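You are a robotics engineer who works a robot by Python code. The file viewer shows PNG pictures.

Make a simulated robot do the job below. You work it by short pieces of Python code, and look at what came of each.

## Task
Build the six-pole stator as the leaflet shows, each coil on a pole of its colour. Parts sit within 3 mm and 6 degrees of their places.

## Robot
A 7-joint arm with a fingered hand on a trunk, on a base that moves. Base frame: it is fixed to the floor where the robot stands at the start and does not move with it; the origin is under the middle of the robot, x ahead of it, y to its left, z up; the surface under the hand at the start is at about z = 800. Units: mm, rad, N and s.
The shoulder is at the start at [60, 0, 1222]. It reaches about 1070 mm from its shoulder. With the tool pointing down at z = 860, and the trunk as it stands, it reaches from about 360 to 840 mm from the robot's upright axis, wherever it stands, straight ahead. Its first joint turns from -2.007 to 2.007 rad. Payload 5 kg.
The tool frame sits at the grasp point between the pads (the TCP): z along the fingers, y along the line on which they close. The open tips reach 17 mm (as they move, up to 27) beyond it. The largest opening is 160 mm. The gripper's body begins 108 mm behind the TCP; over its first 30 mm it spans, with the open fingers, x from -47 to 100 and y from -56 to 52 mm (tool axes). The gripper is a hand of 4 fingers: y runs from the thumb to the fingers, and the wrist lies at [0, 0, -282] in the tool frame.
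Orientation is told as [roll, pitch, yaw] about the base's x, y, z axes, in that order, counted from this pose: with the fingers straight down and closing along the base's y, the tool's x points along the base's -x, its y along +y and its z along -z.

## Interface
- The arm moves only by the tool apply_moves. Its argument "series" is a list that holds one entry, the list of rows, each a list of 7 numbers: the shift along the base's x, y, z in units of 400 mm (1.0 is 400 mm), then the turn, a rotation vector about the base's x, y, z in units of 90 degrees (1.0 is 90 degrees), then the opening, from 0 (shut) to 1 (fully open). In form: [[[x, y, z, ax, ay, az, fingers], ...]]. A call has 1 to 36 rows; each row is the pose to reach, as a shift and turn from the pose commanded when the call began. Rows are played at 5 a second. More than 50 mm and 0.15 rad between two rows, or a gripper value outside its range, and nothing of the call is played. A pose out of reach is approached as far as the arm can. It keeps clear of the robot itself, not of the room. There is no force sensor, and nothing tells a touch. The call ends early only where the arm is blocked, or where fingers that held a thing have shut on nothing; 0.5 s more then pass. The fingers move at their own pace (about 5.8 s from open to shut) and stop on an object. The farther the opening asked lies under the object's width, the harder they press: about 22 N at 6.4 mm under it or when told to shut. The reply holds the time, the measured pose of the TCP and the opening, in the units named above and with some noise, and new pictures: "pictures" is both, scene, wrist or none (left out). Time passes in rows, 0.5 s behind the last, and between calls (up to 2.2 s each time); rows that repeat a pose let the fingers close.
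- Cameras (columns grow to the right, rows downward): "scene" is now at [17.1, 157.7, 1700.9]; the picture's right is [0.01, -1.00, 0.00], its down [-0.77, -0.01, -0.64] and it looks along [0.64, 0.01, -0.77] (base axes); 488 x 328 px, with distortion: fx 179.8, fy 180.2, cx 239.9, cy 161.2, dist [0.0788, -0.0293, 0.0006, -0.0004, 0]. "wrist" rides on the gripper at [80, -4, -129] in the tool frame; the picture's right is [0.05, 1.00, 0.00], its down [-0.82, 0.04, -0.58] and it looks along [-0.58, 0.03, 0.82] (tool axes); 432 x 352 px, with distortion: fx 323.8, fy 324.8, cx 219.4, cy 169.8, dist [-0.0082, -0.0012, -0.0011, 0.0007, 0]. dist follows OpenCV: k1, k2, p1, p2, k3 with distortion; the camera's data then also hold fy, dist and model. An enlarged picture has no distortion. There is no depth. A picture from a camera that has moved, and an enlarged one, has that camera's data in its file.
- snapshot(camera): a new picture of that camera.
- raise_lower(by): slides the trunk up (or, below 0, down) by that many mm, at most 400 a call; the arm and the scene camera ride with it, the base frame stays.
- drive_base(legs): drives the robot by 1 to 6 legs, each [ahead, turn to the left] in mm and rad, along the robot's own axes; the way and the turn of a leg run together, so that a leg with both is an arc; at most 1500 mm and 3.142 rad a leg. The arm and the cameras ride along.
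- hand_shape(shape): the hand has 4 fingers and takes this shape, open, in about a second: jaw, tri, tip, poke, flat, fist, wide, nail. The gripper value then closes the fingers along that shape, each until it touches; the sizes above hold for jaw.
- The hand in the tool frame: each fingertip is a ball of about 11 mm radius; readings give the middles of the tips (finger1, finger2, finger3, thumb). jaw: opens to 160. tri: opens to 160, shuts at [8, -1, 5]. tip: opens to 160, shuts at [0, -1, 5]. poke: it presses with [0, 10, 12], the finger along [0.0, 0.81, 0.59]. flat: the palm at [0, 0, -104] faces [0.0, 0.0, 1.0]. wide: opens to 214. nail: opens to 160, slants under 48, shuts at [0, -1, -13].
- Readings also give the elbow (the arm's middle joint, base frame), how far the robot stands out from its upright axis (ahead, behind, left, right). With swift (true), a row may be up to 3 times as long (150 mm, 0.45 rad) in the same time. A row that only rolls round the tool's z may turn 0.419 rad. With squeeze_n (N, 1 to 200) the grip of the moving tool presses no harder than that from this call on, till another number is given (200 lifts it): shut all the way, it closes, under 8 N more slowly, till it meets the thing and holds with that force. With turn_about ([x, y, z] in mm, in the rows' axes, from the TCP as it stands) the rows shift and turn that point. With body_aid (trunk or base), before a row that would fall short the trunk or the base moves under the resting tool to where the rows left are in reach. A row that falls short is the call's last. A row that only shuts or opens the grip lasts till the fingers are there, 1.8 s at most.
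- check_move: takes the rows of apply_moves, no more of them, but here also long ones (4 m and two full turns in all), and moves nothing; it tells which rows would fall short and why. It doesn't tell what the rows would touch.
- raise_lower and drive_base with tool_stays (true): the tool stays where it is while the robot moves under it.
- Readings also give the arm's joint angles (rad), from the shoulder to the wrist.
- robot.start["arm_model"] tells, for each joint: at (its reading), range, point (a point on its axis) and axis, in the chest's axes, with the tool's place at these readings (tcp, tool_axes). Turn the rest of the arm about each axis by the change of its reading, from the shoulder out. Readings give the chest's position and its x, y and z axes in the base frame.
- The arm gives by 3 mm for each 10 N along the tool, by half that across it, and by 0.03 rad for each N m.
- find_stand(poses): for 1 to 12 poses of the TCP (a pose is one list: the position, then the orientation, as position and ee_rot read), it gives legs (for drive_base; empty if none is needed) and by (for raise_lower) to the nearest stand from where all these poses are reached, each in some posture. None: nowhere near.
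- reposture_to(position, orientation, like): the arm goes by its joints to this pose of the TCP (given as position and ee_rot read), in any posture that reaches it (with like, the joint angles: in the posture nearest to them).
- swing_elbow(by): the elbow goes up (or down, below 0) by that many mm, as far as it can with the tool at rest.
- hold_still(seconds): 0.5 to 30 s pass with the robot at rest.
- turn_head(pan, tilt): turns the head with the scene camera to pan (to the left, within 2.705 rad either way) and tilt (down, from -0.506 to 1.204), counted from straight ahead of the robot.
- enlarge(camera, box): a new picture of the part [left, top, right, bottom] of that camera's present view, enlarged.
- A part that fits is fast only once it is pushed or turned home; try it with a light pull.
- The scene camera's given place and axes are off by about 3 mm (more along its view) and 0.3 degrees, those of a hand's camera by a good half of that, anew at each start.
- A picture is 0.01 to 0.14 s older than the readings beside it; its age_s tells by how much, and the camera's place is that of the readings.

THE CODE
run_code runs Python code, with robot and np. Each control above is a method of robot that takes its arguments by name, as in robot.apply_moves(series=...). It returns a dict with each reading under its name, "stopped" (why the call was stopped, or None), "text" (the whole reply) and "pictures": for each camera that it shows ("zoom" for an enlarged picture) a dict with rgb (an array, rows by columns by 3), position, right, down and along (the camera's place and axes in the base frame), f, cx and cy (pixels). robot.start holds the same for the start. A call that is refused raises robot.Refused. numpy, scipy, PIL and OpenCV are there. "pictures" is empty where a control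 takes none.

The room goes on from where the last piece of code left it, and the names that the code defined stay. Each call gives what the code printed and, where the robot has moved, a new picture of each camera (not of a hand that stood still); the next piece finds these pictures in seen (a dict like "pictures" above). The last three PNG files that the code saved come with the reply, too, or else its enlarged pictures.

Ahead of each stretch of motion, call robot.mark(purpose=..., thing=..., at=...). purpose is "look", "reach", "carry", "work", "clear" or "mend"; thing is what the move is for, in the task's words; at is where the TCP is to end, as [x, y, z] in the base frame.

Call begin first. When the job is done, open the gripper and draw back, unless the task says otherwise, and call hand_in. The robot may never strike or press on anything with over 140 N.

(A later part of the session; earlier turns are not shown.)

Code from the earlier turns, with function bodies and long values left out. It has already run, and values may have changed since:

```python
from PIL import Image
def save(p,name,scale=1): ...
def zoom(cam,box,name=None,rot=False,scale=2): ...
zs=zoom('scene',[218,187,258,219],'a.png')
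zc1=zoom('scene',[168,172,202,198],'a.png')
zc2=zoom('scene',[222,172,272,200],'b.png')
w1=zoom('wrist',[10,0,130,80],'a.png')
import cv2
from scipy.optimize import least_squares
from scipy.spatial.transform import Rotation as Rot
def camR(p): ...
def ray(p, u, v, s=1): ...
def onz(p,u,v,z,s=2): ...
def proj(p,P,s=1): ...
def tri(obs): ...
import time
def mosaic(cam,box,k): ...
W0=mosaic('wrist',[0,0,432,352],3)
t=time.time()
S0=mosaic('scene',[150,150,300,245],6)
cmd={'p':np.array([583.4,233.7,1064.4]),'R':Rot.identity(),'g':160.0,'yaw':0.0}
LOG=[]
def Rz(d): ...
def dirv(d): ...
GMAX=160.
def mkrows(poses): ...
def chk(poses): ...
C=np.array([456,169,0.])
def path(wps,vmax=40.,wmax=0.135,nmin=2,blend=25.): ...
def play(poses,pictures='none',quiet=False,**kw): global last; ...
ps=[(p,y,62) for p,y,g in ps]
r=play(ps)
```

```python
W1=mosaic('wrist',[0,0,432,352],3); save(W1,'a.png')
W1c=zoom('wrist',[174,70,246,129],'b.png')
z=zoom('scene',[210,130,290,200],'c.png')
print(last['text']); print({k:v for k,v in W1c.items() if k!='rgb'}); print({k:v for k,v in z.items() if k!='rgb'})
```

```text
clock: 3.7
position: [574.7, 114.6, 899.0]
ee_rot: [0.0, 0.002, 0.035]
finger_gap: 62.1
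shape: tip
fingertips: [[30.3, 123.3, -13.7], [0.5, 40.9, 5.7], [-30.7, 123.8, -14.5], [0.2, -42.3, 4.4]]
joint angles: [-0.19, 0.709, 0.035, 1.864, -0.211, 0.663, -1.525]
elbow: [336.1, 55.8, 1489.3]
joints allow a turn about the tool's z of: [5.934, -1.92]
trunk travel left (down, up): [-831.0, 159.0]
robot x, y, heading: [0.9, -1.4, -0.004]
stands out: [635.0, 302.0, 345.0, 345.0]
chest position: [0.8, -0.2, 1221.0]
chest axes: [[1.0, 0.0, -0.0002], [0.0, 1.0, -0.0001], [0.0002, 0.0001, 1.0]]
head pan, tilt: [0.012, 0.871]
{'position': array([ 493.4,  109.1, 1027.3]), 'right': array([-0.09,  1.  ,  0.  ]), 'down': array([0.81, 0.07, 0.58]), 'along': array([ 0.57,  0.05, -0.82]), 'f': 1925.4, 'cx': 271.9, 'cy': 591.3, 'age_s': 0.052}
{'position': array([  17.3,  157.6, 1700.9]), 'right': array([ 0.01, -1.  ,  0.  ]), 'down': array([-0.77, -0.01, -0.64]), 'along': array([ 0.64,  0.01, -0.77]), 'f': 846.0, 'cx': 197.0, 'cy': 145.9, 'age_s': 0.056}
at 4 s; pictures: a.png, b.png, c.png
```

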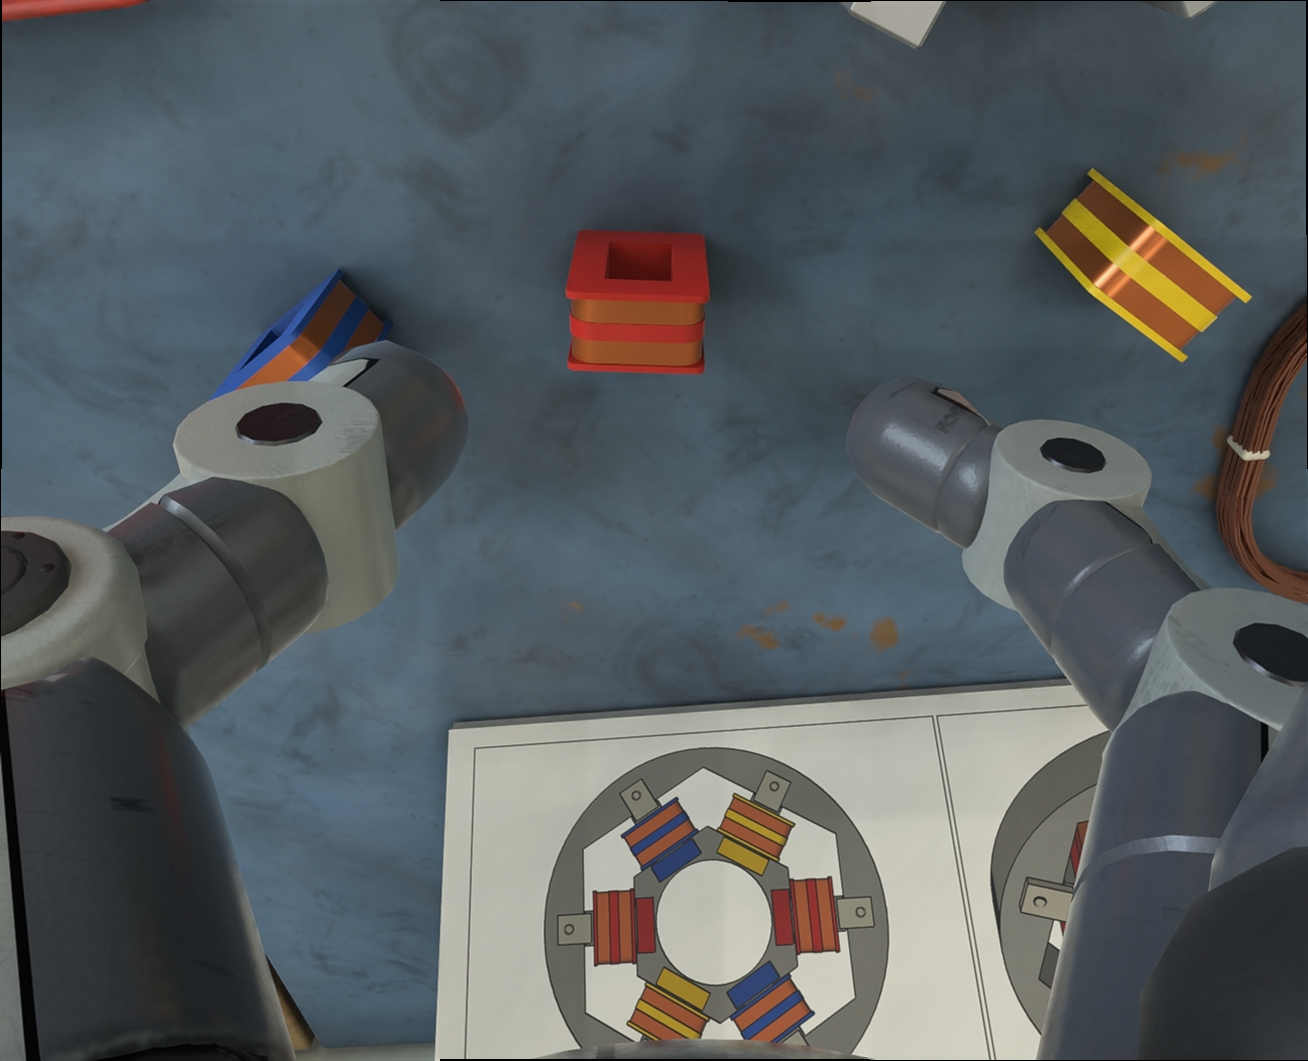

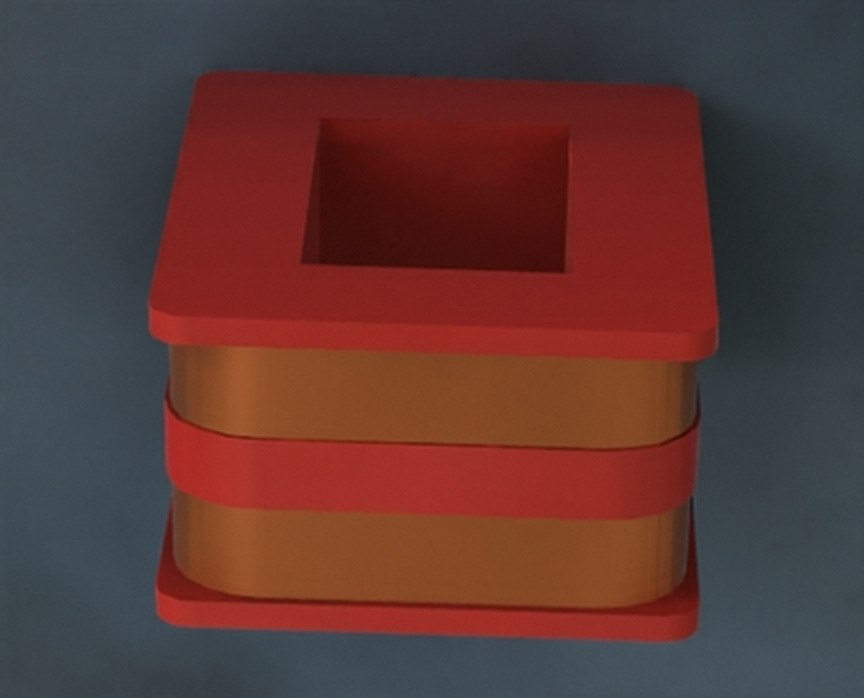

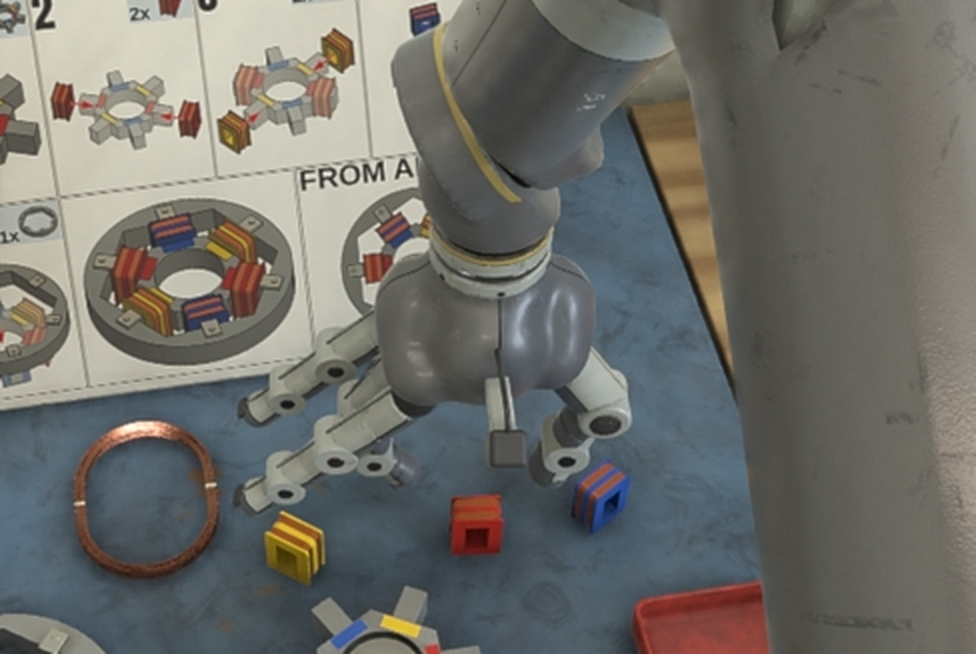

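```python
np.set_printoptions(precision=3,suppress=True,linewidth=160)
def ortho(p,z,x0,x1,y0,y1,res):
    xs=np.arange(x1,x0,-res); ys=np.arange(y1,y0,-res)
    X,Y=np.meshgrid(xs,ys,indexing='ij'); P=np.stack([X.ravel(),Y.ravel(),np.full(X.size,z)],1)
    uv=proj(p,P).astype(np.float32)
    im=cv2.remap(p['rgb'],uv[:,0].reshape(X.shape),uv[:,1].reshape(X.shape),cv2.INTER_LINEAR)
    return im,xs,ys
def tablemask(im):
    h=cv2.cvtColor(im,cv2.COLOR_RGB2HSV)
    return h
def plane_matches(pa,pb,z,box,res=0.5,half=24,search=24,step=24,thr=0.75):
    A,xs,ys=ortho(pa,z,*box,res);B,_,_=ortho(pb,z,*box,res)
    def f(im):
        g=im.astype(np.float32); g=np.log(g+8); return cv2.GaussianBlur(g,(0,0),1.5)-cv2.GaussianBlur(g,(0,0),8)
    a,b=f(A),f(B); out=[]
    for i in range(half+search,A.shape[0]-half-search,step):
        for j in range(half+search,A.shape[1]-half-search,step):
            T=a[i-half:i+half+1,j-half:j+half+1]
            if np.abs(T).max()>0.33 or T.std()<0.006: continue
            Sr=b[i-half-search:i+half+search+1,j-half-search:j+half+search+1]
            m=cv2.matchTemplate(Sr,T,cv2.TM_CCOEFF_NORMED); k=np.unravel_index(m.argmax(),m.shape)
            if m.max()<thr or min(k)<1 or max(k)>=2*search: continue
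            di=0.5*(m[k[0]-1,k[1]]-m[k[0]+1,k[1]])/(m[k[0]-1,k[1]]-2*m[k]+m[k[0]+1,k[1]]); dj=0.5*(m[k[0],k[1]-1]-m[k[0],k[1]+1])/(m[k[0],k[1]-1]-2*m[k]+m[k[0],k[1]+1])
            Pa=np.array([xs[i],ys[j],z]);Pb=Pa-np.array([k[0]-search+di,k[1]-search+dj,0])*res
            out.append((proj(pa,Pa)[0],proj(pb,Pb)[0],Pa,Pb-Pa,m.max()))
    return out
M01=plane_matches(W0,W1,797,(500,740,0,300))
for ua,ub,Pa,d,s in M01:
    X,e=tri([(W0,*ua,1),(W1,*ub,1)]); print(Pa[:2],d[:2],round(float(s),2),X,e)
M1s=plane_matches(W1,S0,797,(490,740,0,300),search=30)
print()
for ua,ub,Pa,d,s in M1s[::3]: print(Pa[:2],d[:2],round(float(s),2))
for p in (W0,W1): print(p['position'],p['right'],p['down'],p['along'])
```

```text
[716. 144.] [-1.701  0.999] 0.91 [715.497 144.56  796.644] [0.83, 0.83]
[716. 132.] [-1.69   1.078] 0.95 [715.498 132.584 796.654] [0.84, 0.84]
[716. 120.] [-1.725  1.027] 0.95 [715.664 120.511 796.407] [0.82, 0.82]
[716. 108.] [-1.862  0.882] 0.93 [715.992 108.327 795.874] [0.79, 0.79]
[716.  96.] [-1.9    1.098] 0.92 [715.9    96.412 795.984] [0.85, 0.85]
[716.  84.] [-1.95   0.987] 0.92 [716.178  84.21  795.573] [0.8, 0.8]
[716.  72.] [-2.005  0.902] 0.94 [716.441  71.992 795.178] [0.76, 0.76]
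[716.  60.] [-1.946  0.942] 0.96 [716.501  59.919 795.137] [0.73, 0.73]
[716.  48.] [-1.783  1.007] 0.93 [716.448  47.934 795.315] [0.7, 0.7]
[704. 216.] [-1.305  0.604] 0.76 [703.443 216.378 796.935] [0.64, 0.64]
[704. 204.] [-1.967  0.615] 0.99 [703.513 204.496 796.394] [0.87, 0.87]
[704. 156.] [-1.933  0.713] 0.99 [703.738 156.437 796.106] [0.84, 0.84]
[704. 144.] [-1.792  0.758] 0.95 [703.747 144.42  796.191] [0.79, 0.79]
[704. 132.] [-1.727  1.077] 0.87 [703.484 132.582 796.621] [0.86, 0.86]
[704. 120.] [-1.797  0.986] 0.92 [703.706 120.474 796.256] [0.84, 0.84]
[704. 108.] [-1.744  0.882] 0.96 [703.9   108.346 796.013] [0.77, 0.77]
[704.  96.] [-1.762  0.878] 0.94 [704.027  96.261 795.821] [0.75, 0.75]
[704.  84.] [-1.839  0.946] 0.85 [704.121  84.202 795.637] [0.78, 0.78]
[704.  72.] [-1.901  0.925] 0.92 [704.314  72.043 795.319] [0.76, 0.76]
[704.  60.] [-1.893  0.928] 0.94 [704.447  59.911 795.135] [0.73, 0.73]
[692. 204.] [-1.872  0.622] 0.99 [691.461 204.478 796.496] [0.86, 0.86]
[692. 156.] [-1.856  0.73 ] 0.98 [691.657 156.443 796.222] [0.83, 0.83]
[692. 144.] [-1.808  0.764] 0.94 [691.702 144.423 796.191] [0.81, 0.81]
[692. 132.] [-1.772  0.96 ] 0.85 [691.585 132.504 796.402] [0.85, 0.85]
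[692. 120.] [-1.766  0.919] 0.93 [691.725 120.43  796.193] [0.82, 0.82]
[692. 108.] [-1.744  0.907] 0.95 [691.836 108.363 796.043] [0.79, 0.79]
[692.  96.] [-1.786  0.815] 0.92 [692.064  96.198 795.665] [0.75, 0.75]
[692.  60.] [-1.724  0.917] 0.83 [692.307  59.971 795.348] [0.71, 0.71]
[680. 192.] [-1.721  0.693] 0.94 [679.413 192.465 796.652] [0.83, 0.83]
[680. 180.] [-1.69   0.689] 0.96 [679.479 180.453 796.571] [0.8, 0.8]
[680. 168.] [-1.7    0.655] 0.96 [679.581 168.424 796.4  ] [0.79, 0.79]
[680. 156.] [-1.895  0.788] 0.95 [679.558 156.473 796.294] [0.88, 0.88]
[680. 144.] [-1.876  0.69 ] 0.91 [679.743 144.379 796.01 ] [0.83, 0.83]
[680. 132.] [-1.884  0.752] 0.92 [679.781 132.363 795.945] [0.83, 0.83]
[680. 120.] [-1.915  0.849] 0.93 [679.8   120.363 795.896] [0.86, 0.86]
[680. 108.] [-1.932  0.731] 0.77 [680.041 108.189 795.491] [0.8, 0.8]
[680.  72.] [-1.868  1.029] 0.84 [680.107  72.133 795.448] [0.82, 0.82]
[680.  60.] [-1.491  1.195] 0.83 [679.847  60.376 796.166] [0.77, 0.77]
[668. 180.] [-1.67   0.637] 0.91 [667.485 180.426 796.536] [0.79, 0.79]
[668. 168.] [-1.725  0.638] 0.92 [667.554 168.415 796.375] [0.8, 0.8]
[668. 156.] [-1.816  0.763] 0.92 [667.52  156.455 796.364] [0.86, 0.86]
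[668. 144.] [-1.77   0.855] 0.92 [667.508 144.476 796.427] [0.86, 0.86]
[668. 132.] [-1.755  0.825] 0.9 [667.623 132.42  796.243] [0.83, 0.83]
[668. 120.] [-1.816  0.642] 0.91 [667.917 120.227 795.683] [0.78, 0.78]
[668. 108.] [-1.553  0.794] 0.9 [667.786 108.313 796.13 ] [0.73, 0.73]
[668.  96.] [-1.711  0.731] 0.89 [668.014  96.141 795.607] [0.74, 0.74]
[668.  84.] [-1.557  0.858] 0.86 [667.936  84.207 795.875] [0.72, 0.72]
[668.  72.] [-1.548  0.83 ] 0.91 [668.074  72.078 795.642] [0.69, 0.69]
[656. 168.] [-1.496  0.616] 0.95 [655.516 168.385 796.592] [0.73, 0.73]
[656. 156.] [-1.474  0.75 ] 0.97 [655.452 156.434 796.735] [0.75, 0.75]
[656. 144.] [-1.645  0.819] 0.94 [655.474 144.456 796.547] [0.82, 0.82]
[656. 132.] [-1.647  0.788] 0.9 [655.584 132.404 796.344] [0.8, 0.8]
[656. 120.] [-1.687  0.759] 0.91 [655.709 120.33  796.078] [0.79, 0.79]
[656. 108.] [-1.807  0.439] 0.89 [656.15  107.978 795.143] [0.71, 0.71]
[656.  96.] [-1.713  0.632] 0.85 [656.048  96.053 795.425] [0.72, 0.72]
[656.  84.] [-1.463  0.737] 0.77 [655.959  84.129 795.818] [0.66, 0.66]
[644. 168.] [-1.389  0.499] 0.81 [643.574 168.322 796.533] [0.66, 0.66]
[644. 156.] [-1.422  0.75 ] 0.96 [643.41  156.43  796.838] [0.74, 0.74]
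[644. 144.] [-1.632  0.795] 0.92 [643.444 144.443 796.571] [0.82, 0.82]
[644. 132.] [-1.539  0.705] 0.88 [643.59  132.359 796.37 ] [0.75, 0.75]
[644. 120.] [-1.459  0.714] 0.82 [643.646 120.329 796.336] [0.71, 0.71]
[644.  96.] [-1.659  0.543] 0.81 [644.043  95.989 795.345] [0.69, 0.69]
[644.  84.] [-1.568  0.753] 0.84 [643.928  84.105 795.673] [0.72, 0.72]
[632. 156.] [-1.549  0.515] 0.8 [631.564 156.314 796.339] [0.73, 0.73]
[632. 144.] [-1.512  0.838] 0.92 [631.351 144.469 796.852] [0.8, 0.8]
[632. 132.] [-1.487  0.834] 0.9 [631.418 132.449 796.736] [0.78, 0.78]
[632. 120.] [-1.294  1.071] 0.78 [631.256 120.62  797.3  ] [0.77, 0.77]
[632.  96.] [-1.452  0.818] 0.87 [631.665  96.305 796.241] [0.73, 0.73]
[632.  84.] [-1.571  0.829] 0.9 [631.792  84.184 795.843] [0.76, 0.76]
[620. 144.] [-1.403  1.184] 0.83 [619.029 144.67  797.73 ] [0.86, 0.86]
[608. 156.] [-1.471  0.518] 0.8 [607.455 156.307 796.562] [0.73, 0.73]
[596. 156.] [-1.626  0.94 ] 0.82 [595.085 156.517 797.381] [0.9, 0.9]
[584. 180.] [-1.382  0.748] 0.76 [583.186 180.369 797.471] [0.76, 0.76]
[584. 168.] [-1.403  0.638] 0.85 [583.266 168.348 797.167] [0.75, 0.75]
[584. 156.] [-1.293  0.813] 0.89 [583.208 156.438 797.549] [0.73, 0.73]
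[584. 144.] [-1.155  1.961] 0.8 [582.529 145.117 800.098] [0.91, 0.91]

[713. 141.] [-8.94   3.438] 0.88
[713. 105.] [-9.522  3.915] 0.77
[713.  69.] [-9.409  4.499] 0.92
[701. 201.] [-8.429  2.96 ] 0.96
[701. 117.] [-8.944  3.775] 0.81
[701.  81.] [-8.89   3.967] 0.81
[689. 201.] [-8.449  2.961] 0.98
[689. 141.] [-8.583  3.649] 0.9
[689. 105.] [-8.79   3.942] 0.8
[677. 177.] [-8.527  3.404] 0.91
[677. 141.] [-8.289  3.588] 0.88
[677.  81.] [-8.387  4.226] 0.79
[665. 165.] [-8.234  3.449] 0.91
[665. 129.] [-8.393  3.761] 0.82
[665.  93.] [-8.177  4.74 ] 0.81
[653. 153.] [-8.067  3.544] 0.96
[653. 117.] [-8.322  4.019] 0.83
[653.  81.] [-8.379  4.395] 0.85
[641. 141.] [-7.786  3.667] 0.91
[629. 141.] [-7.858  3.503] 0.89
[605.  81.] [-4.756  2.424] 0.9
[593.  81.] [0.384 3.388] 0.86
[581. 153.] [-7.172  3.536] 0.89
[569. 177.] [-6.951  3.389] 0.75
[569.  81.] [-7.438  4.015] 0.93
[569.  45.] [-7.28   4.626] 0.93
[557. 177.] [-6.707  3.356] 0.86
[557. 105.] [-6.766  4.109] 0.89
[557.  69.] [-7.095  4.362] 0.96
[557.  33.] [-7.262  4.686] 0.82
[545.  93.] [-6.916  4.281] 0.82
[ 503.2  230.7 1194.4] [-0.052  0.999  0.001] [0.815 0.042 0.578] [ 0.577  0.031 -0.816]
[ 493.4  109.1 1027.3] [-0.087  0.996  0.001] [0.815 0.071 0.575] [ 0.573  0.051 -0.818]
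at 4 s; pictures: none, as the robot has not moved
```

```python
np.set_printoptions(precision=4,suppress=True,linewidth=160)
for i in range(4):
    r=robot.snapshot(camera='wrist'); p=r['pictures']['wrist']
    print({k:v for k,v in r.items() if k in('clock','position','ee_rot','finger_gap','fingertips','joint angles')},p['position'],p['along'],p['right'])
print(r['text'])
print(seen['wrist']['position'],seen['wrist']['along'])
r=robot.enlarge(camera='wrist',box=[174,70,246,129]); print(r['text'])
```

```text
{} [ 493.4  109.1 1027.3] [ 0.5731  0.0506 -0.8179] [-0.0872  0.9962  0.0005]
{} [ 493.4  109.1 1027.3] [ 0.5731  0.0506 -0.8179] [-0.0872  0.9962  0.0005]
{} [ 493.4  109.1 1027.3] [ 0.5731  0.0506 -0.8179] [-0.0872  0.9962  0.0005]
{} [ 493.4  109.1 1027.3] [ 0.5731  0.0506 -0.8179] [-0.0872  0.9962  0.0005]
taken
[ 493.4  109.1 1027.3] [ 0.5731  0.0506 -0.8179]
5.95 times; it has an f, cx and cy of its own
at 4 s; pictures: 072_zoom.png
```

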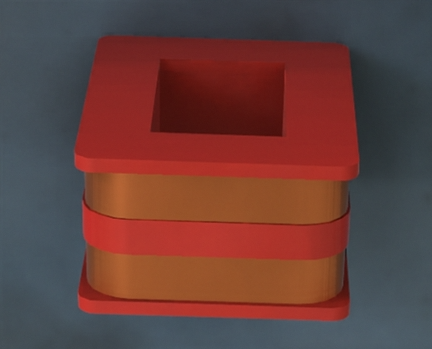

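```python
np.set_printoptions(precision=2,suppress=True,linewidth=160)
from scipy.ndimage import map_coordinates, gaussian_filter
def boxhit(o,P,box):
    # box: (R,centre,half). True where segment o->P passes through the box
    R,c,h=box; a=(o-c)@R; b=(P-c)@R; d=b-a
    with np.errstate(divide='ignore',invalid='ignore'):
        t1=(-h-a)/d; t2=(h-a)/d
    tn=np.nanmax(np.minimum(t1,t2),1); tf=np.nanmin(np.maximum(t1,t2),1)
    return (tn<tf)&(tn<1)&(tf>0)
CD=dict(W=30.,H=40.,T=19.5,t=1.5,hw=14.4,hh=22.4)
def coil_model(c,R,D=None,nb=0):
    D=D or CD; W,H,T,t,hw,hh=[D[k] for k in('W','H','T','t','hw','hh')]; r=2.2
    S=[]
    for x in (-T/2,-T/2+t,T/2-t,T/2):
        for s in (-1,1):
            S.append([[x,-W/2+r,s*H/2],[x,W/2-r,s*H/2]]); S.append([[x,s*W/2,-H/2+r],[x,s*W/2,H/2-r]])
    for x in (-T/2,T/2):
        for s in (-1,1):
            S.append([[x,-hw/2+.5,s*hh/2],[x,hw/2-.5,s*hh/2]]); S.append([[x,s*hw/2,-hh/2+.5],[x,s*hw/2,hh/2-.5]])
    M=R.as_matrix(); S=np.array(S)@M.T+c; e=0.02
    B=[(M,c+M@[s*(T/2-t/2),0,0],np.array([t/2,W/2,H/2])-e) for s in(-1,1)]+[(M,np.array(c),np.array([T/2-e,W/2-.6,H/2-.6]))]
    return S,B
def samp(S,n): 
    t=(np.arange(n)+.5)/n
    return (S[:,None,0]*(1-t)[None,:,None]+S[:,None,1]*t[None,:,None]).reshape(-1,3), np.repeat(S[:,1]-S[:,0],n,0)
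def edgefit(views,model,x0,prior=None,ranges=(12,6,4,3,3),n=12,ming=2.0,verbose=True):
    x=np.array(x0,float)
    for p in views:
        if '_g' not in p: p['_g']=gaussian_filter(np.sqrt(p['rgb'].astype(np.float32))*16,(0.8,0.8,0))
    for rg in ranges:
        S,B=model(x); P,Dv=samp(S,n); obs=[]
        for p in views:
            vis=np.ones(len(P),bool)
            for b in B+p.get('occ',[]): vis&=~boxhit(np.array(p['position']),P,b)
            uv=proj(p,P); d=proj(p,P+Dv*1e-3)-uv; d/=np.linalg.norm(d,axis=1)[:,None]+1e-12; nr=np.stack([-d[:,1],d[:,0]],1)
            h,w=p['rgb'].shape[:2]; vis&=(uv[:,0]>rg+2)&(uv[:,0]<w-rg-3)&(uv[:,1]>rg+2)&(uv[:,1]<h-rg-3)
            if 'mask' in p: vis&=map_coordinates(p['mask'],[uv[:,1],uv[:,0]],order=0)==0
            idx=np.where(vis)[0]; s=np.arange(-rg-1,rg+1.01,0.5)
            Q=uv[idx,None]+nr[idx,None]*s[None,:,None]
            prof=sum(np.stack([map_coordinates(p['_g'][...,c],[Q[...,1]+k*d[idx,1:2],Q[...,0]+k*d[idx,0:1]],order=1) for c in range(3)],-1) for k in(-2,0,2))/3
            g=np.linalg.norm(prof[:,2:]-prof[:,:-2],axis=-1); ss=s[1:-1]
            pk=np.zeros_like(g,bool); pk[:,1:-1]=(g[:,1:-1]>=g[:,:-2])&(g[:,1:-1]>g[:,2:])
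            sc=np.where(pk&(g>ming),np.sqrt(g)*np.exp(-0.5*(ss/(rg*0.8))**2),0); k=sc.argmax(1); ok=sc.max(1)>0; k=k.clip(1,len(ss)-2); ar=np.arange(len(k))
            den=g[ar,k-1]-2*g[ar,k]+g[ar,k+1]; off=ss[k]+0.25*(g[ar,k-1]-g[ar,k+1])/np.where(den==0,1,den)
            i=idx[ok]; obs.append((p,i,uv[i]+nr[i]*off[ok,None],nr[i],np.minimum(1,g[ar,k][ok]/6)**.5))
        def res(xx):
            PP,_=samp(model(xx)[0],n)
            out=[((proj(p,PP[i])-q)*nr).sum(1)*w for p,i,q,nr,w in obs if len(i)]
            if prior is not None: out.append(np.repeat((xx-x0)/np.array(prior)*0.1,16))
            return np.concatenate(out)
        sol=least_squares(res,x,loss='cauchy',f_scale=max(0.5,rg/5),x_scale=1.0,diff_step=None); x=sol.x
    if verbose: print('fit: n',[len(o[1]) for o in obs],'median res px',round(float(np.median(np.abs(sol.fun[:sum(len(o[1]) for o in obs)]))),2))
    return x
def overlay(p,SB,name,scale=2,crop=False,n=12):
    S,B=SB; im=cv2.resize(p['rgb'],None,fx=scale,fy=scale,interpolation=cv2.INTER_CUBIC); P,_=samp(S,n); vis=np.ones(len(P),bool)
    for b in B+p.get('occ',[]): vis&=~boxhit(np.array(p['position']),P,b)
    uv=proj(p,P[vis],scale)
    for u,v in uv:
        if abs(u)<1e4 and abs(v)<1e4: cv2.circle(im,(int(round(u*8)),int(round(v*8))),10,(0,255,0),-1,cv2.LINE_AA,3)
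    if crop:
        a=np.maximum(uv.min(0)-40,0).astype(int);b=(uv.max(0)+40).astype(int); im=im[a[1]:b[1],a[0]:b[0]]
    Image.fromarray(im).save(name)
ZT=796.3
def lineres(p,A,B,pts,s=2):
    a,b=proj(p,[A,B],s); d=(b-a)/np.linalg.norm(b-a); return [(np.array(q)-a)@np.array([-d[1],d[0]]) for q in pts]
def rr(x):
    cx,cy,yaw,W,H,T,t,hw,hh=x; M=Rz(yaw).as_matrix(); f=lambda *v: M@np.array(v)+[cx,cy,ZT+H/2]
    o=[]
    o+=lineres(W1c,f(-T/2,-W/2,0),f(-T/2,-W/2,1),[(193,90),(149,305)])+lineres(W1c,f(-T/2,W/2,0),f(-T/2,W/2,1),[(699,100),(718,325)])
    for xx,zz,pts in[(-T/2,-H/2,[(215,71),(680,86)]),(-T/2,H/2,[(175,316),(690,333)]),(-T/2+t,H/2,[(172,344),(695,361)]),(T/2-t,H/2,[(185,601),(670,614)]),(T/2,H/2,[(180,627),(675,641)])]:
        o+=lineres(W1c,f(xx,0,zz),f(xx,1,zz),pts)
    o+=list((proj(W1c,[f(-T/2,-hw/2,-hh/2),f(-T/2,hw/2,-hh/2),f(-T/2,hw/2,hh/2),f(-T/2,-hw/2,hh/2)],2)-np.array([(320,117),(571,125),(566,273),(301,264)])).ravel())
    return o
s=least_squares(rr,[575,114,2,30,40,19,1.5,14,22]); print(s.x,np.abs(s.fun).max())
def m1(x): 
    D=dict(zip(('W','H','T','t','hw','hh'),x[3:])); return coil_model(np.array([x[0],x[1],ZT+D['H']/2]),Rz(x[2]),D)
x=edgefit([W1c],m1,s.x,ranges=(4,3,3),ming=1.2); print(x); overlay(W1c,m1(x),'a.png')
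x_=edgefit([w1],m1,x+[1.3,-.8,0,0,0,0,0,0,0],ranges=(4,3,2,2),ming=1.2); print(x_); overlay(w1,m1(x_),'b.png')
# fingertip balls in the picture
def toolR(rpy): return Rot.from_euler('xyz',rpy).as_matrix()@np.diag([-1,1,-1.])
Rt=toolR(last['ee_rot']); im=W1['rgb'].copy()
for tp,rad in((last['fingertips'][1],10),(last['fingertips'][3],12)):
    P=np.array(last['position'])+Rt@tp; u,v=proj(W1,P)[0]; cv2.circle(im,(int(u),int(v)),int(W1['f']*rad/((P-W1['position'])@W1['along'])),(0,255,0),1); print(P,u,v)
Image.fromarray(im[200:700,150:1200]).save('c.png')
```

```text
[582.73 110.78   3.11  30.38  38.21  18.23   1.61  14.66  22.96] 4.152342383581981
fit: n [137] median res px 0.2
[582.69 110.76   2.99  30.41  38.35  18.21   1.59  14.75  22.86]
fit: n [164] median res px 0.14
[584.03 109.66   2.91  30.33  38.14  18.27   1.62  14.64  22.94]
[572.76 155.46 893.3 ] 907.3125476419589 454.19021835707485
[575.97  72.32 894.6 ] 388.505144978101 436.8995998203268
at 4 s; pictures: a.png, b.png, c.png
```

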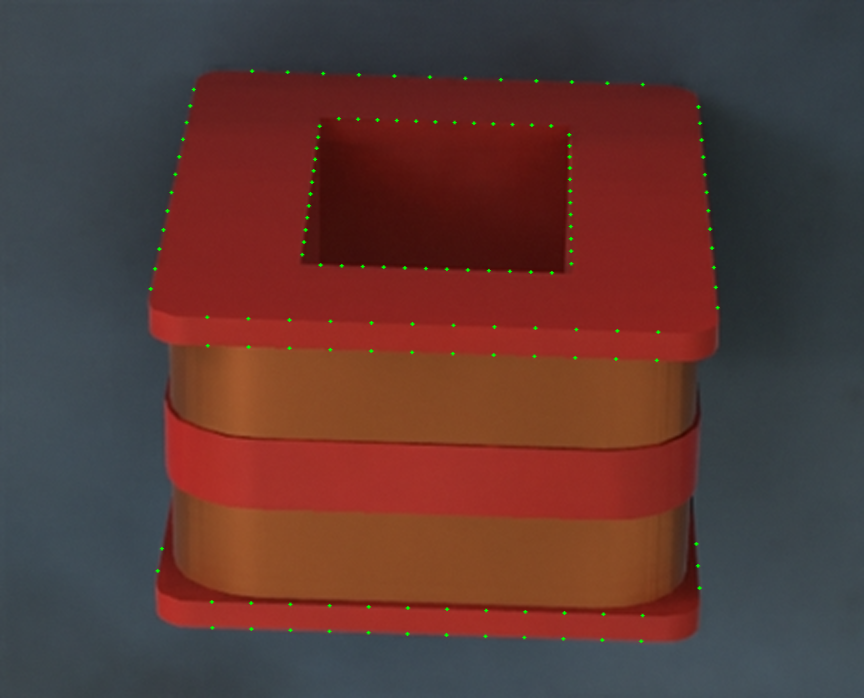

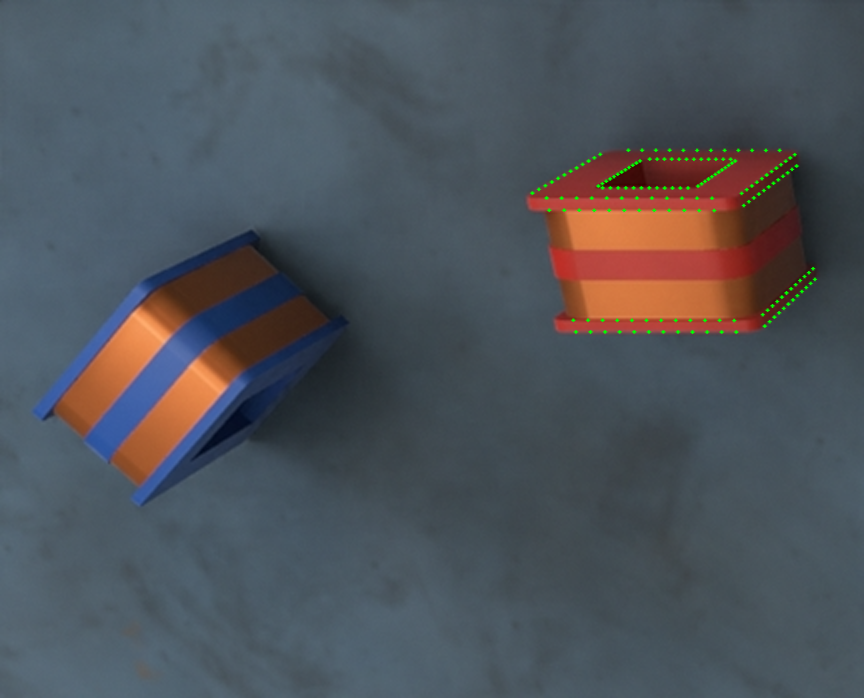

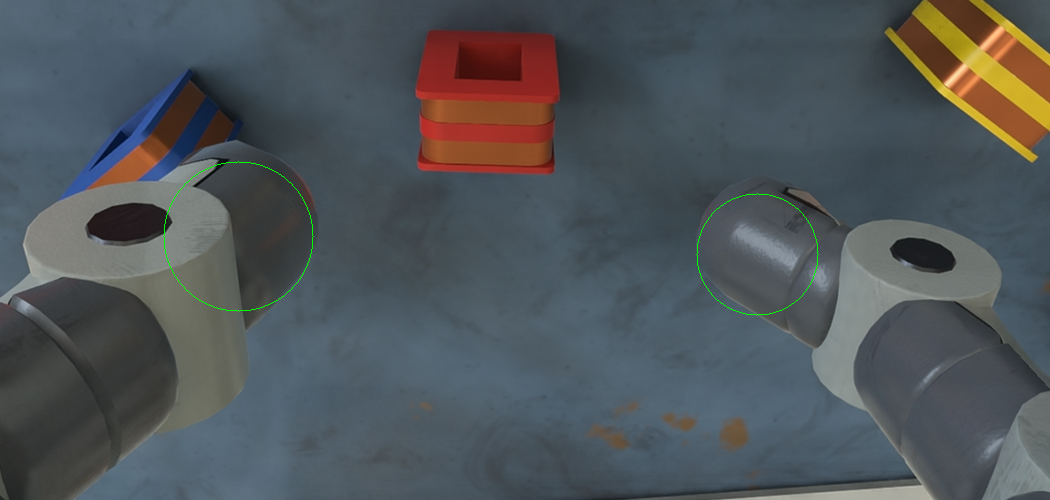

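```python
CD.update(W=30.2,H=38.1,T=18.1,t=1.6,hw=14.55,hh=22.6)
VIEWS=[dict(p=W0,rd=robot.start,cmd=(np.array([583.4,233.7,1064.4]),Rot.identity())),dict(p=W1,rd=last,cmd=(cmd['p'].copy(),cmd['R']))]
cmd['roll']=0.0
def RR(yaw,roll=2.0,pitch=0.0): return Rz(yaw)*Rot.from_euler('y',pitch,degrees=True)*Rot.from_euler('x',roll,degrees=True)
def tilt(ps,roll=2.0,pitch=0.0):
    e=cmd['R'].as_euler('xyz',degrees=True); n=len(ps)
    return [(p,RR(y,e[0]+(roll-e[0])*(i+1)/n,e[1]+(pitch-e[1])*(i+1)/n),g) for i,(p,y,g) in enumerate(ps)]
def fit_standing(views,x0,zt=None,ranges=(16,8,4,3,2),**kw):
    if zt is None:
        m=lambda x: coil_model(np.array([x[0],x[1],x[3]+CD['H']/2]),Rz(x[2]))
    else: m=lambda x: coil_model(np.array([x[0],x[1],zt+CD['H']/2]),Rz(x[2]))
    x=edgefit(views,m,x0,ranges=ranges,**kw); return x,m(x)
print('yellow2',fit_standing([W1],[565,220.5,-26],796.3)[0],'blue2',fit_standing([W0],[606,31,41],796.3,ranges=(8,4,3,2))[0])
ps=tilt(path([([586.8,110.6,860],3,44),([586.8,110.6,831.8],3,44)],vmax=20))
ps=[(p,R,44) for p,R,g in ps]
r=play(ps,pictures='wrist'); print(r['pictures']['wrist']['position'])
W2=mosaic('wrist',[0,0,432,352],3); save(W2,'a.png'); print(W2['position'])
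VIEWS.append(dict(p=W2,rd=last,cmd=(cmd['p'].copy(),cmd['R'])))
z=zoom('scene',[215,160,275,205],'c.png')
```

```text
fit: n [96] median res px 0.26
fit: n [165] median res px 0.16
yellow2 [563.74 221.23 -28.83] blue2 [606.82  30.83  42.07]
stopped None t 5.3 cmd [586.8 110.6 831.8] 3.0 | pos [587.9, 110.5, 831.7] rot [1.95 0.29 2.98] gap 43.2 
 tips [[29.8, 126.5, -15.0], [0.6, 32.1, 5.8], [-30.5, 124.9, -15.1], [0.3, -35.8, 4.0]] q [-0.131, 0.866, 0.073, 1.791, -0.188, 0.562, -1.548]
[508.9  97.7 960.2]
[508.9  97.7 960.2]
at 5 s; pictures: scene, wrist, a.png, c.png
```

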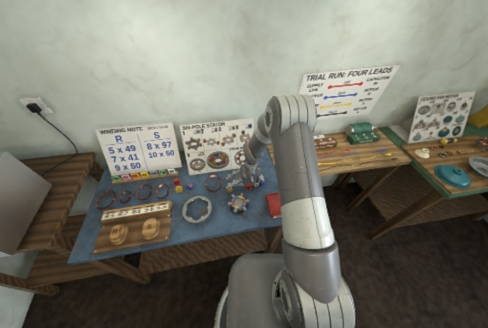

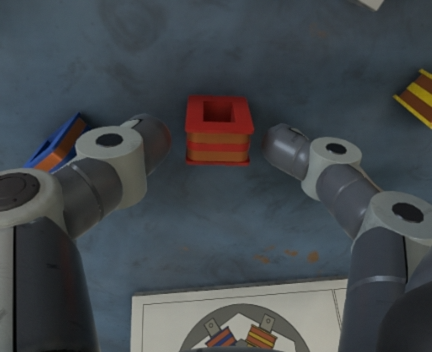

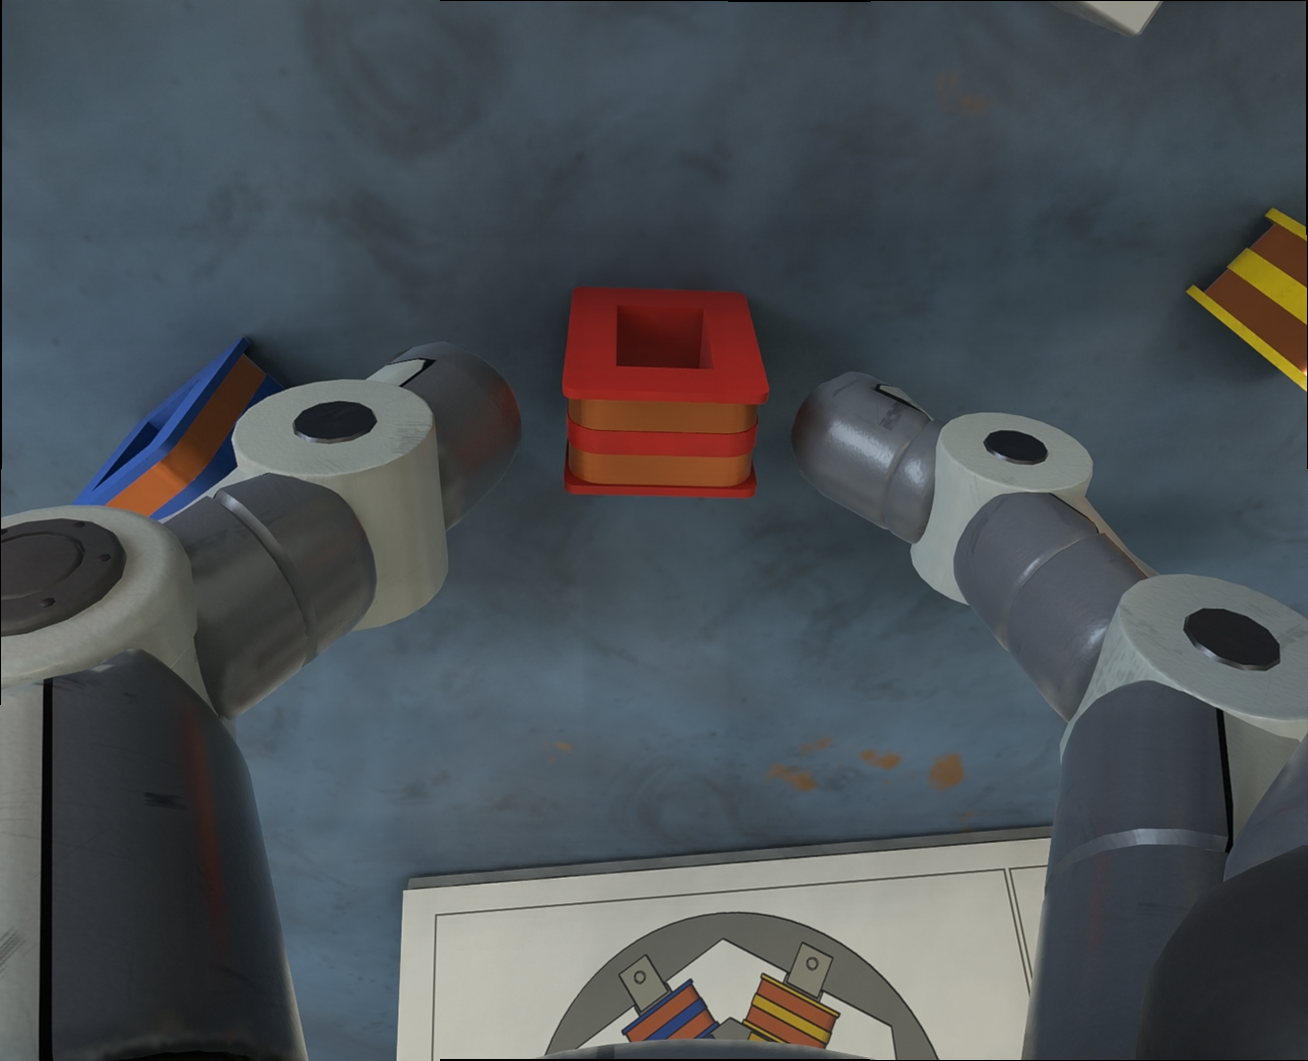

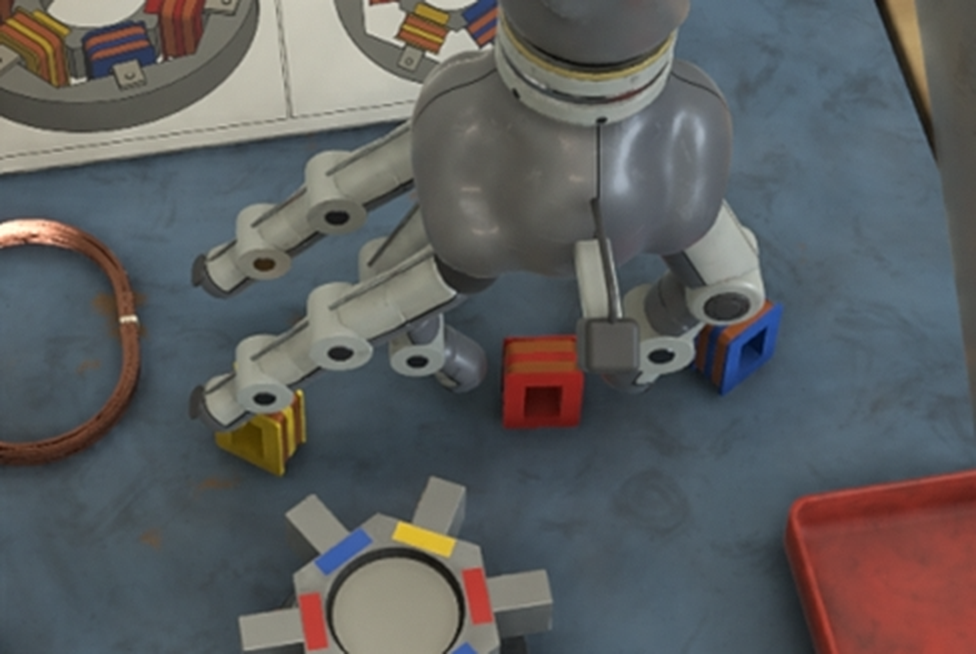

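```python
np.set_printoptions(precision=3,suppress=True,linewidth=160)
F=np.diag([-1,1,-1.])
def mount_report():
    for v in VIEWS:
        p=v['p']; out=[]
        for P,Rt in((np.array(v['rd']['position']),toolR(v['rd']['ee_rot'])),(v['cmd'][0],v['cmd'][1].as_matrix()@F)):
            out+=[Rt.T@(p['position']-P),np.degrees(Rot.from_matrix(Rt.T@camR(p).T@(F@camR(W0).T).T).as_rotvec())]
        print(*out)
mount_report()
W2c=zoom('wrist',[176,92,264,170])
x2,sb=fit_standing([W2c],[585,110.5,3,798],ranges=(20,10,5,3,3),ming=1.2); print(x2); overlay(W2c,sb,'a.png')
print(fit_standing([W1c],[582.7,110.8,3,797],ranges=(10,5,3,3),ming=1.2)[0], fit_standing([w1],[584,109.7,3,797],ranges=(5,3,2,2),ming=1.2)[0])
M12=plane_matches(W1,W2,797,(500,740,0,300)); M02=plane_matches(W0,W2,797,(500,740,0,300))
for nm,M,a,b in(('12',M12,W1,W2),('02',M02,W0,W2)):
    XX=np.array([np.r_[tri([(a,*ua,1),(b,*ub,1)])[0][2],tri([(a,*ua,1),(b,*ub,1)])[1][0],d[:2]] for ua,ub,Pa,d,s in M]); print(nm,len(M),np.median(XX,0),XX.std(0))
```

```text
[  79.9   -2.9 -129.7] [0. 0. 0.] [  80.2   -3.  -130. ] [0. 0. 0.]
[  81.699   -2.652 -128.137] [ 0.039  0.067 -0.014] [  80.722   -2.084 -127.3  ] [ 0.039  0.182 -0.02 ]
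[  80.2     -4.317 -128.322] [ 0.046 -0.06  -0.033] [  78.468   -4.319 -128.629] [ 0.098  0.225 -0.002]
fit: n [136] median res px 0.28
[583.748 109.525   3.047 797.979]
fit: n [137] median res px 0.26
fit: n [165] median res px 0.14
[582.098 110.742   3.007 797.832] [583.444 110.511   2.97  798.978]
12 82 [802.216   0.82    2.15   -0.99 ] [12.332  0.284  0.426  0.236]
02 62 [797.352   0.15    0.471  -0.112] [0.234 0.071 0.149 0.203]
at 5 s; pictures: a.png
```

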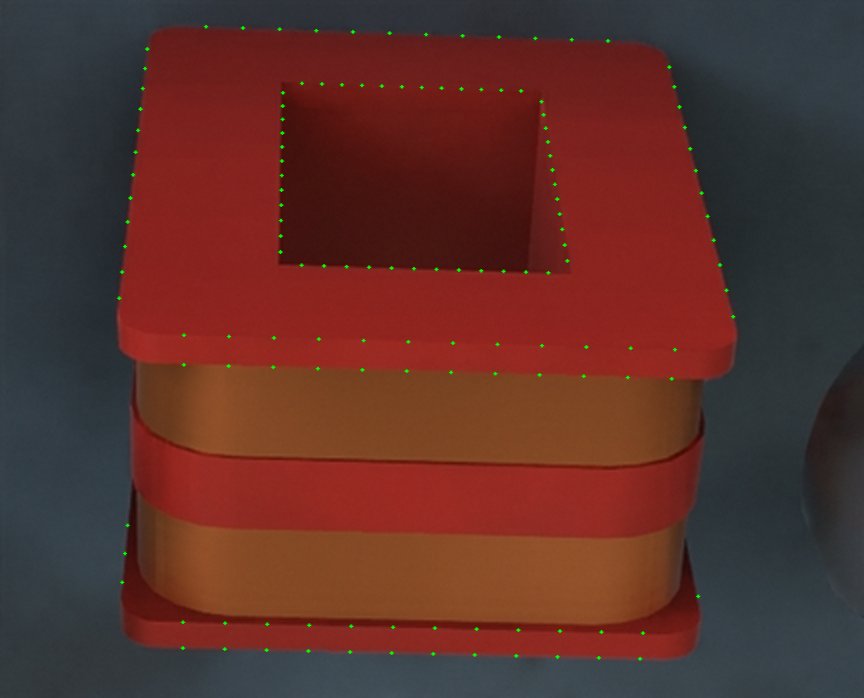

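```python
ZT=798.0
MT=np.array([80.3,-3.4,-128.9]); MR=F@camR(W0).T   # camera in the tool frame (columns right, down, along)
def recam(p,pos,Rc):
    q=dict(p); q['position']=np.array(pos); q['right'],q['down'],q['along']=Rc[:,0],Rc[:,1],Rc[:,2]; return q
def intool(p): return recam(p,MT,MR)
def adj(p,x): return recam(p,p['position']+np.array(x[:3]),Rot.from_rotvec(np.radians(x[3:6])).as_matrix()@camR(p).T)
M0s=plane_matches(W0,S0,ZT,(540,760,0,480),search=30)
PW=np.array([m[2] for m in M0s]); UV=np.array([m[1] for m in M0s])
s=least_squares(lambda x:np.r_[((proj(adj(S0,x),PW)-UV)/2).ravel(),np.array(x[:3])/3.5,np.array(x[3:])/0.3],np.zeros(6),loss='soft_l1',f_scale=1); SC=s.x; print(len(PW),SC,np.median(np.abs(s.fun))*2)
SD=dict(a=33.,r=55.,w=12.,h=20.)
def star_model(c,th,D=None,R=None):
    # c: centre of the top face; th: direction of the first red pole
    D=D or SD; a,r,w,h=[D[k] for k in 'arwh']; S=[];B=[]; e=0.02; k=a*np.tan(np.pi/6)
    for i in range(6):
        M=Rz(th+60*i).as_matrix()
        if R is not None: M=R.as_matrix()@M
        L=[]
        for z in (0,-h):
            L.append([[r,-w/2+.5,z],[r,w/2-.5,z]])
            for s in(-1,1):
                L.append([[a+1,s*w/2,z],[r-.5,s*w/2,z]]); L.append([[a,s*(w/2+1),z],[a,s*(k-1),z]])
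        for s in(-1,1): L.append([[r,s*w/2,-.5],[r,s*w/2,-h+.5]])
        S+=list(np.array(L)@M.T+c)
        B.append((M,c+M@[r/2,0,-h/2],np.array([r/2,w/2,h/2])-e)); B.append((M,c+M@[a/2,0,-h/2],np.array([a/2,k,h/2])-e))
    return np.array(S),B
zsa=adj(zs,SC); W1a=adj(W1,[1.4,-0.4,0.3,0,0,0])
print(tri([(zsa,554,116,2),(W1a,917,46,1)]),tri([(zsa,600,131,2),(W1a,849,9,1)]),tri([(zsa,554,116,2),(W2,1133,35,1)]))
zt_=tri([(zsa,554,116,2),(W2,1133,35,1)])[0][2]
P=np.array([onz(zsa,u,v,zt_) for u,v in [(280,316),(284,361),(715,250),(722,294)]]); print(P,P.mean(0))
ms=lambda x: star_model(x[:3],x[3],dict(zip('arwh',x[4:])))
xs=edgefit([zsa,W1a,W2],ms,np.r_[P.mean(0),-79.5,33,56,12,20],ranges=(6,4,3,2,2)); print(xs); overlay(zsa,ms(xs),'a.png')
# taper of the hole: lower right inner edge in the coil's frame
o,d=ray(W2c,528,268,2); M=Rz(x2[2]).as_matrix(); c=np.array([x2[0],x2[1],x2[3]+CD['H']/2]); o=M.T@(o-c); d=M.T@d
for zz in(-11.3,-10.8,-10.3): print(o+d*(zz-o[2])/d[2])
o,d=ray(W2c,540,91,2);o=M.T@(o-c); d=M.T@d; print(o+d*(-11.3-o[2])/d[2])
```

```text
242 [ 1.125 -2.301  9.823 -0.209 -0.087  0.149] 0.1595195721818783
(array([520.563, 152.677, 851.477]), [0.29, 0.29]) (array([516.21 , 140.488, 851.417]), [0.16, 0.16]) (array([521.328, 152.358, 849.676]), [0.11, 0.11])
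[[462.513 221.194 849.676]
 [450.142 219.481 849.676]
 [482.911 110.761 849.676]
 [470.497 109.204 849.676]] [466.516 165.16  849.676]
fit: n [613, 30, 10] median res px 0.22
[466.042 165.18  850.59  -79.283  34.318  56.112  13.684  21.847]
[  2.076   7.425 -11.3  ]
[  1.825   7.376 -10.8  ]
[  1.575   7.326 -10.3  ]
[ -9.054   7.313 -11.3  ]
at 5 s; pictures: a.png
```

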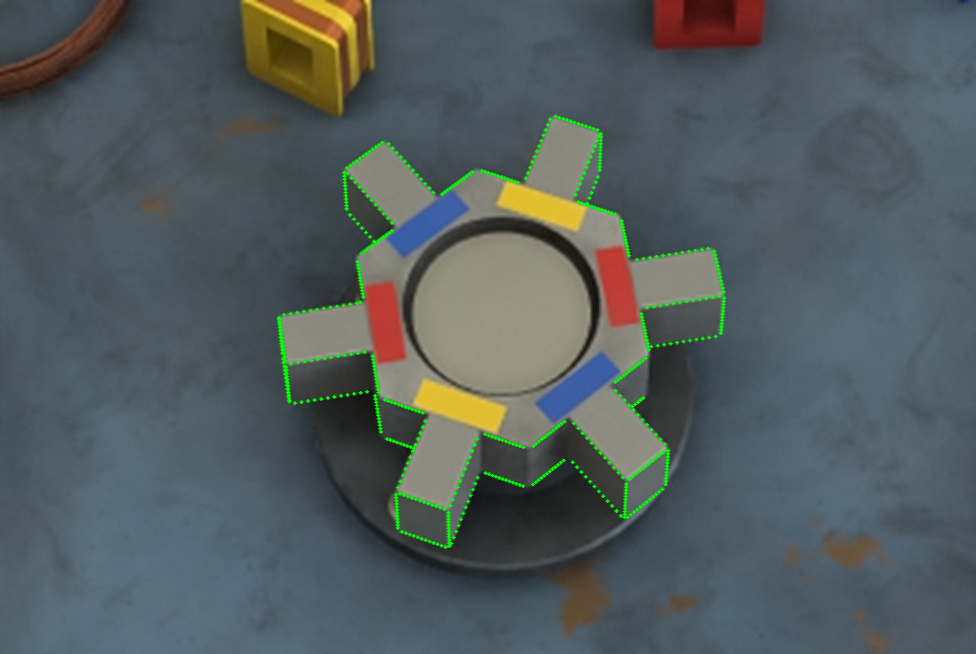

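```python
SD.update(a=34.2,r=56.0,w=13.5,h=21.6); STAR=np.array([466.04,165.18,850.6,-79.28])
def hold(g): return [(cmd['p'].copy(),cmd['R'],g)]
r=play(hold(22),squeeze_n=18)
def fit_held(p,x0,ranges=(24,12,6,3,3),name=None):
    # pose of the coil in the flipped tool frame (axes as the base's at yaw 0)
    q=recam(p,F@MT,F@MR); m=lambda x: coil_model(x[:3],Rot.from_euler('xyz',x[3:],degrees=True))
    x=np.array(x0,float); m3=lambda y:m(np.r_[y,x[3:]])
    x[:3]=edgefit([q],m3,x[:3],ranges=ranges[:2],ming=1.2,verbose=False)
    x=edgefit([q],m,x,ranges=ranges[1:],ming=1.2)
    if name: overlay(q,m(x),name)
    return x
print(fit_held(W2c,[-4.2,-0.7,-14.1,-2,0,0]))
W3c=zoom('wrist',[176,92,264,170]); H=fit_held(W3c,[-4.2,-0.7,-14.1,-2,0,0],name='a.png'); print(H)
z=zoom('wrist',[130,70,310,210],'b.png')
```

```text
stopped None t 6.6 cmd [586.8 110.6 831.8] 3.0 | pos [587.6, 110.6, 831.8] rot [2.005 0.172 2.979] gap 30.1 
 tips [[29.7, 113.5, -4.8], [0.4, 21.7, 4.8], [-30.0, 113.3, -5.7], [-0.4, -26.2, 2.7]] q [-0.129, 0.866, 0.075, 1.791, -0.188, 0.562, -1.55]
fit: n [136] median res px 0.2
[ -4.399  -0.263 -14.06   -1.848  -0.351   0.088]
fit: n [135] median res px 0.24
[ -4.251  -1.05  -13.088  -0.69   -1.056  -0.285]
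at 7 s; pictures: scene, wrist, a.png, b.png
```

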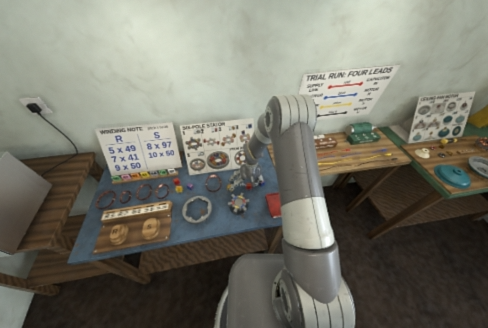

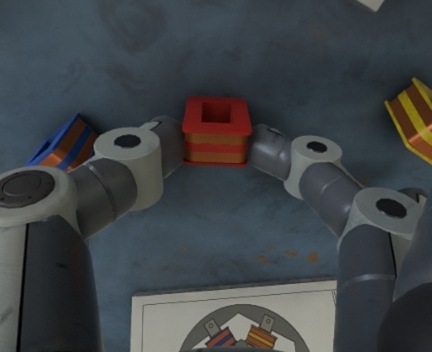

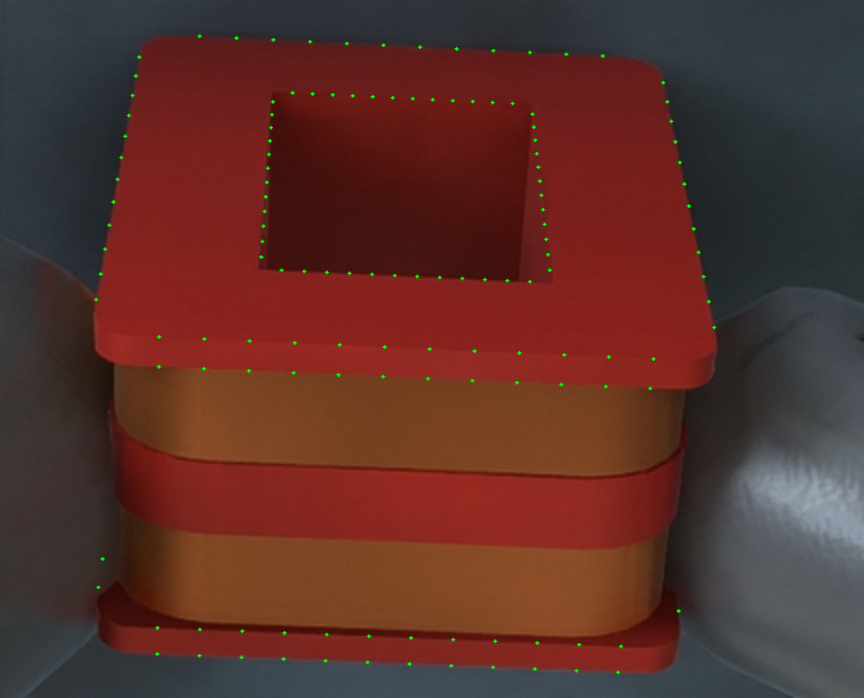

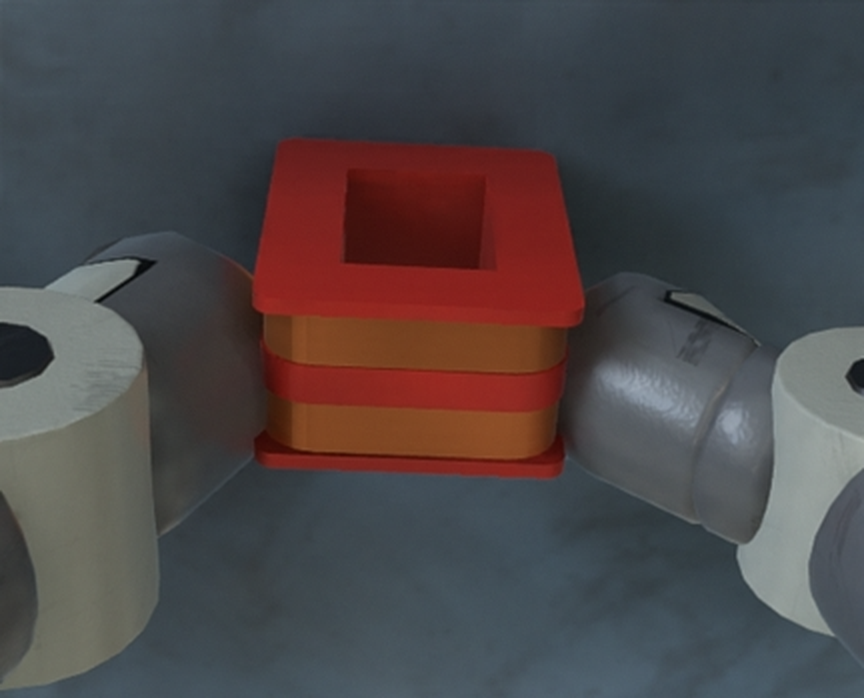

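```python
z1=zoom('scene',[212,168,252,198],'a.png')
z2=zoom('wrist',[330,50,432,220],'b.png')
Wy=zoom('wrist',[350,70,432,170])
m=lambda x: coil_model(x[:3],Rz(x[5])*Rot.from_euler('xy',x[3:5],degrees=True))
z1a=adj(z1,SC); overlay(z1a,m(np.array([565.2,220.6,ZT+19.05,0,0,-28.8])),'c.png')
```

```text
at 7 s; pictures: a.png, b.png, c.png
```

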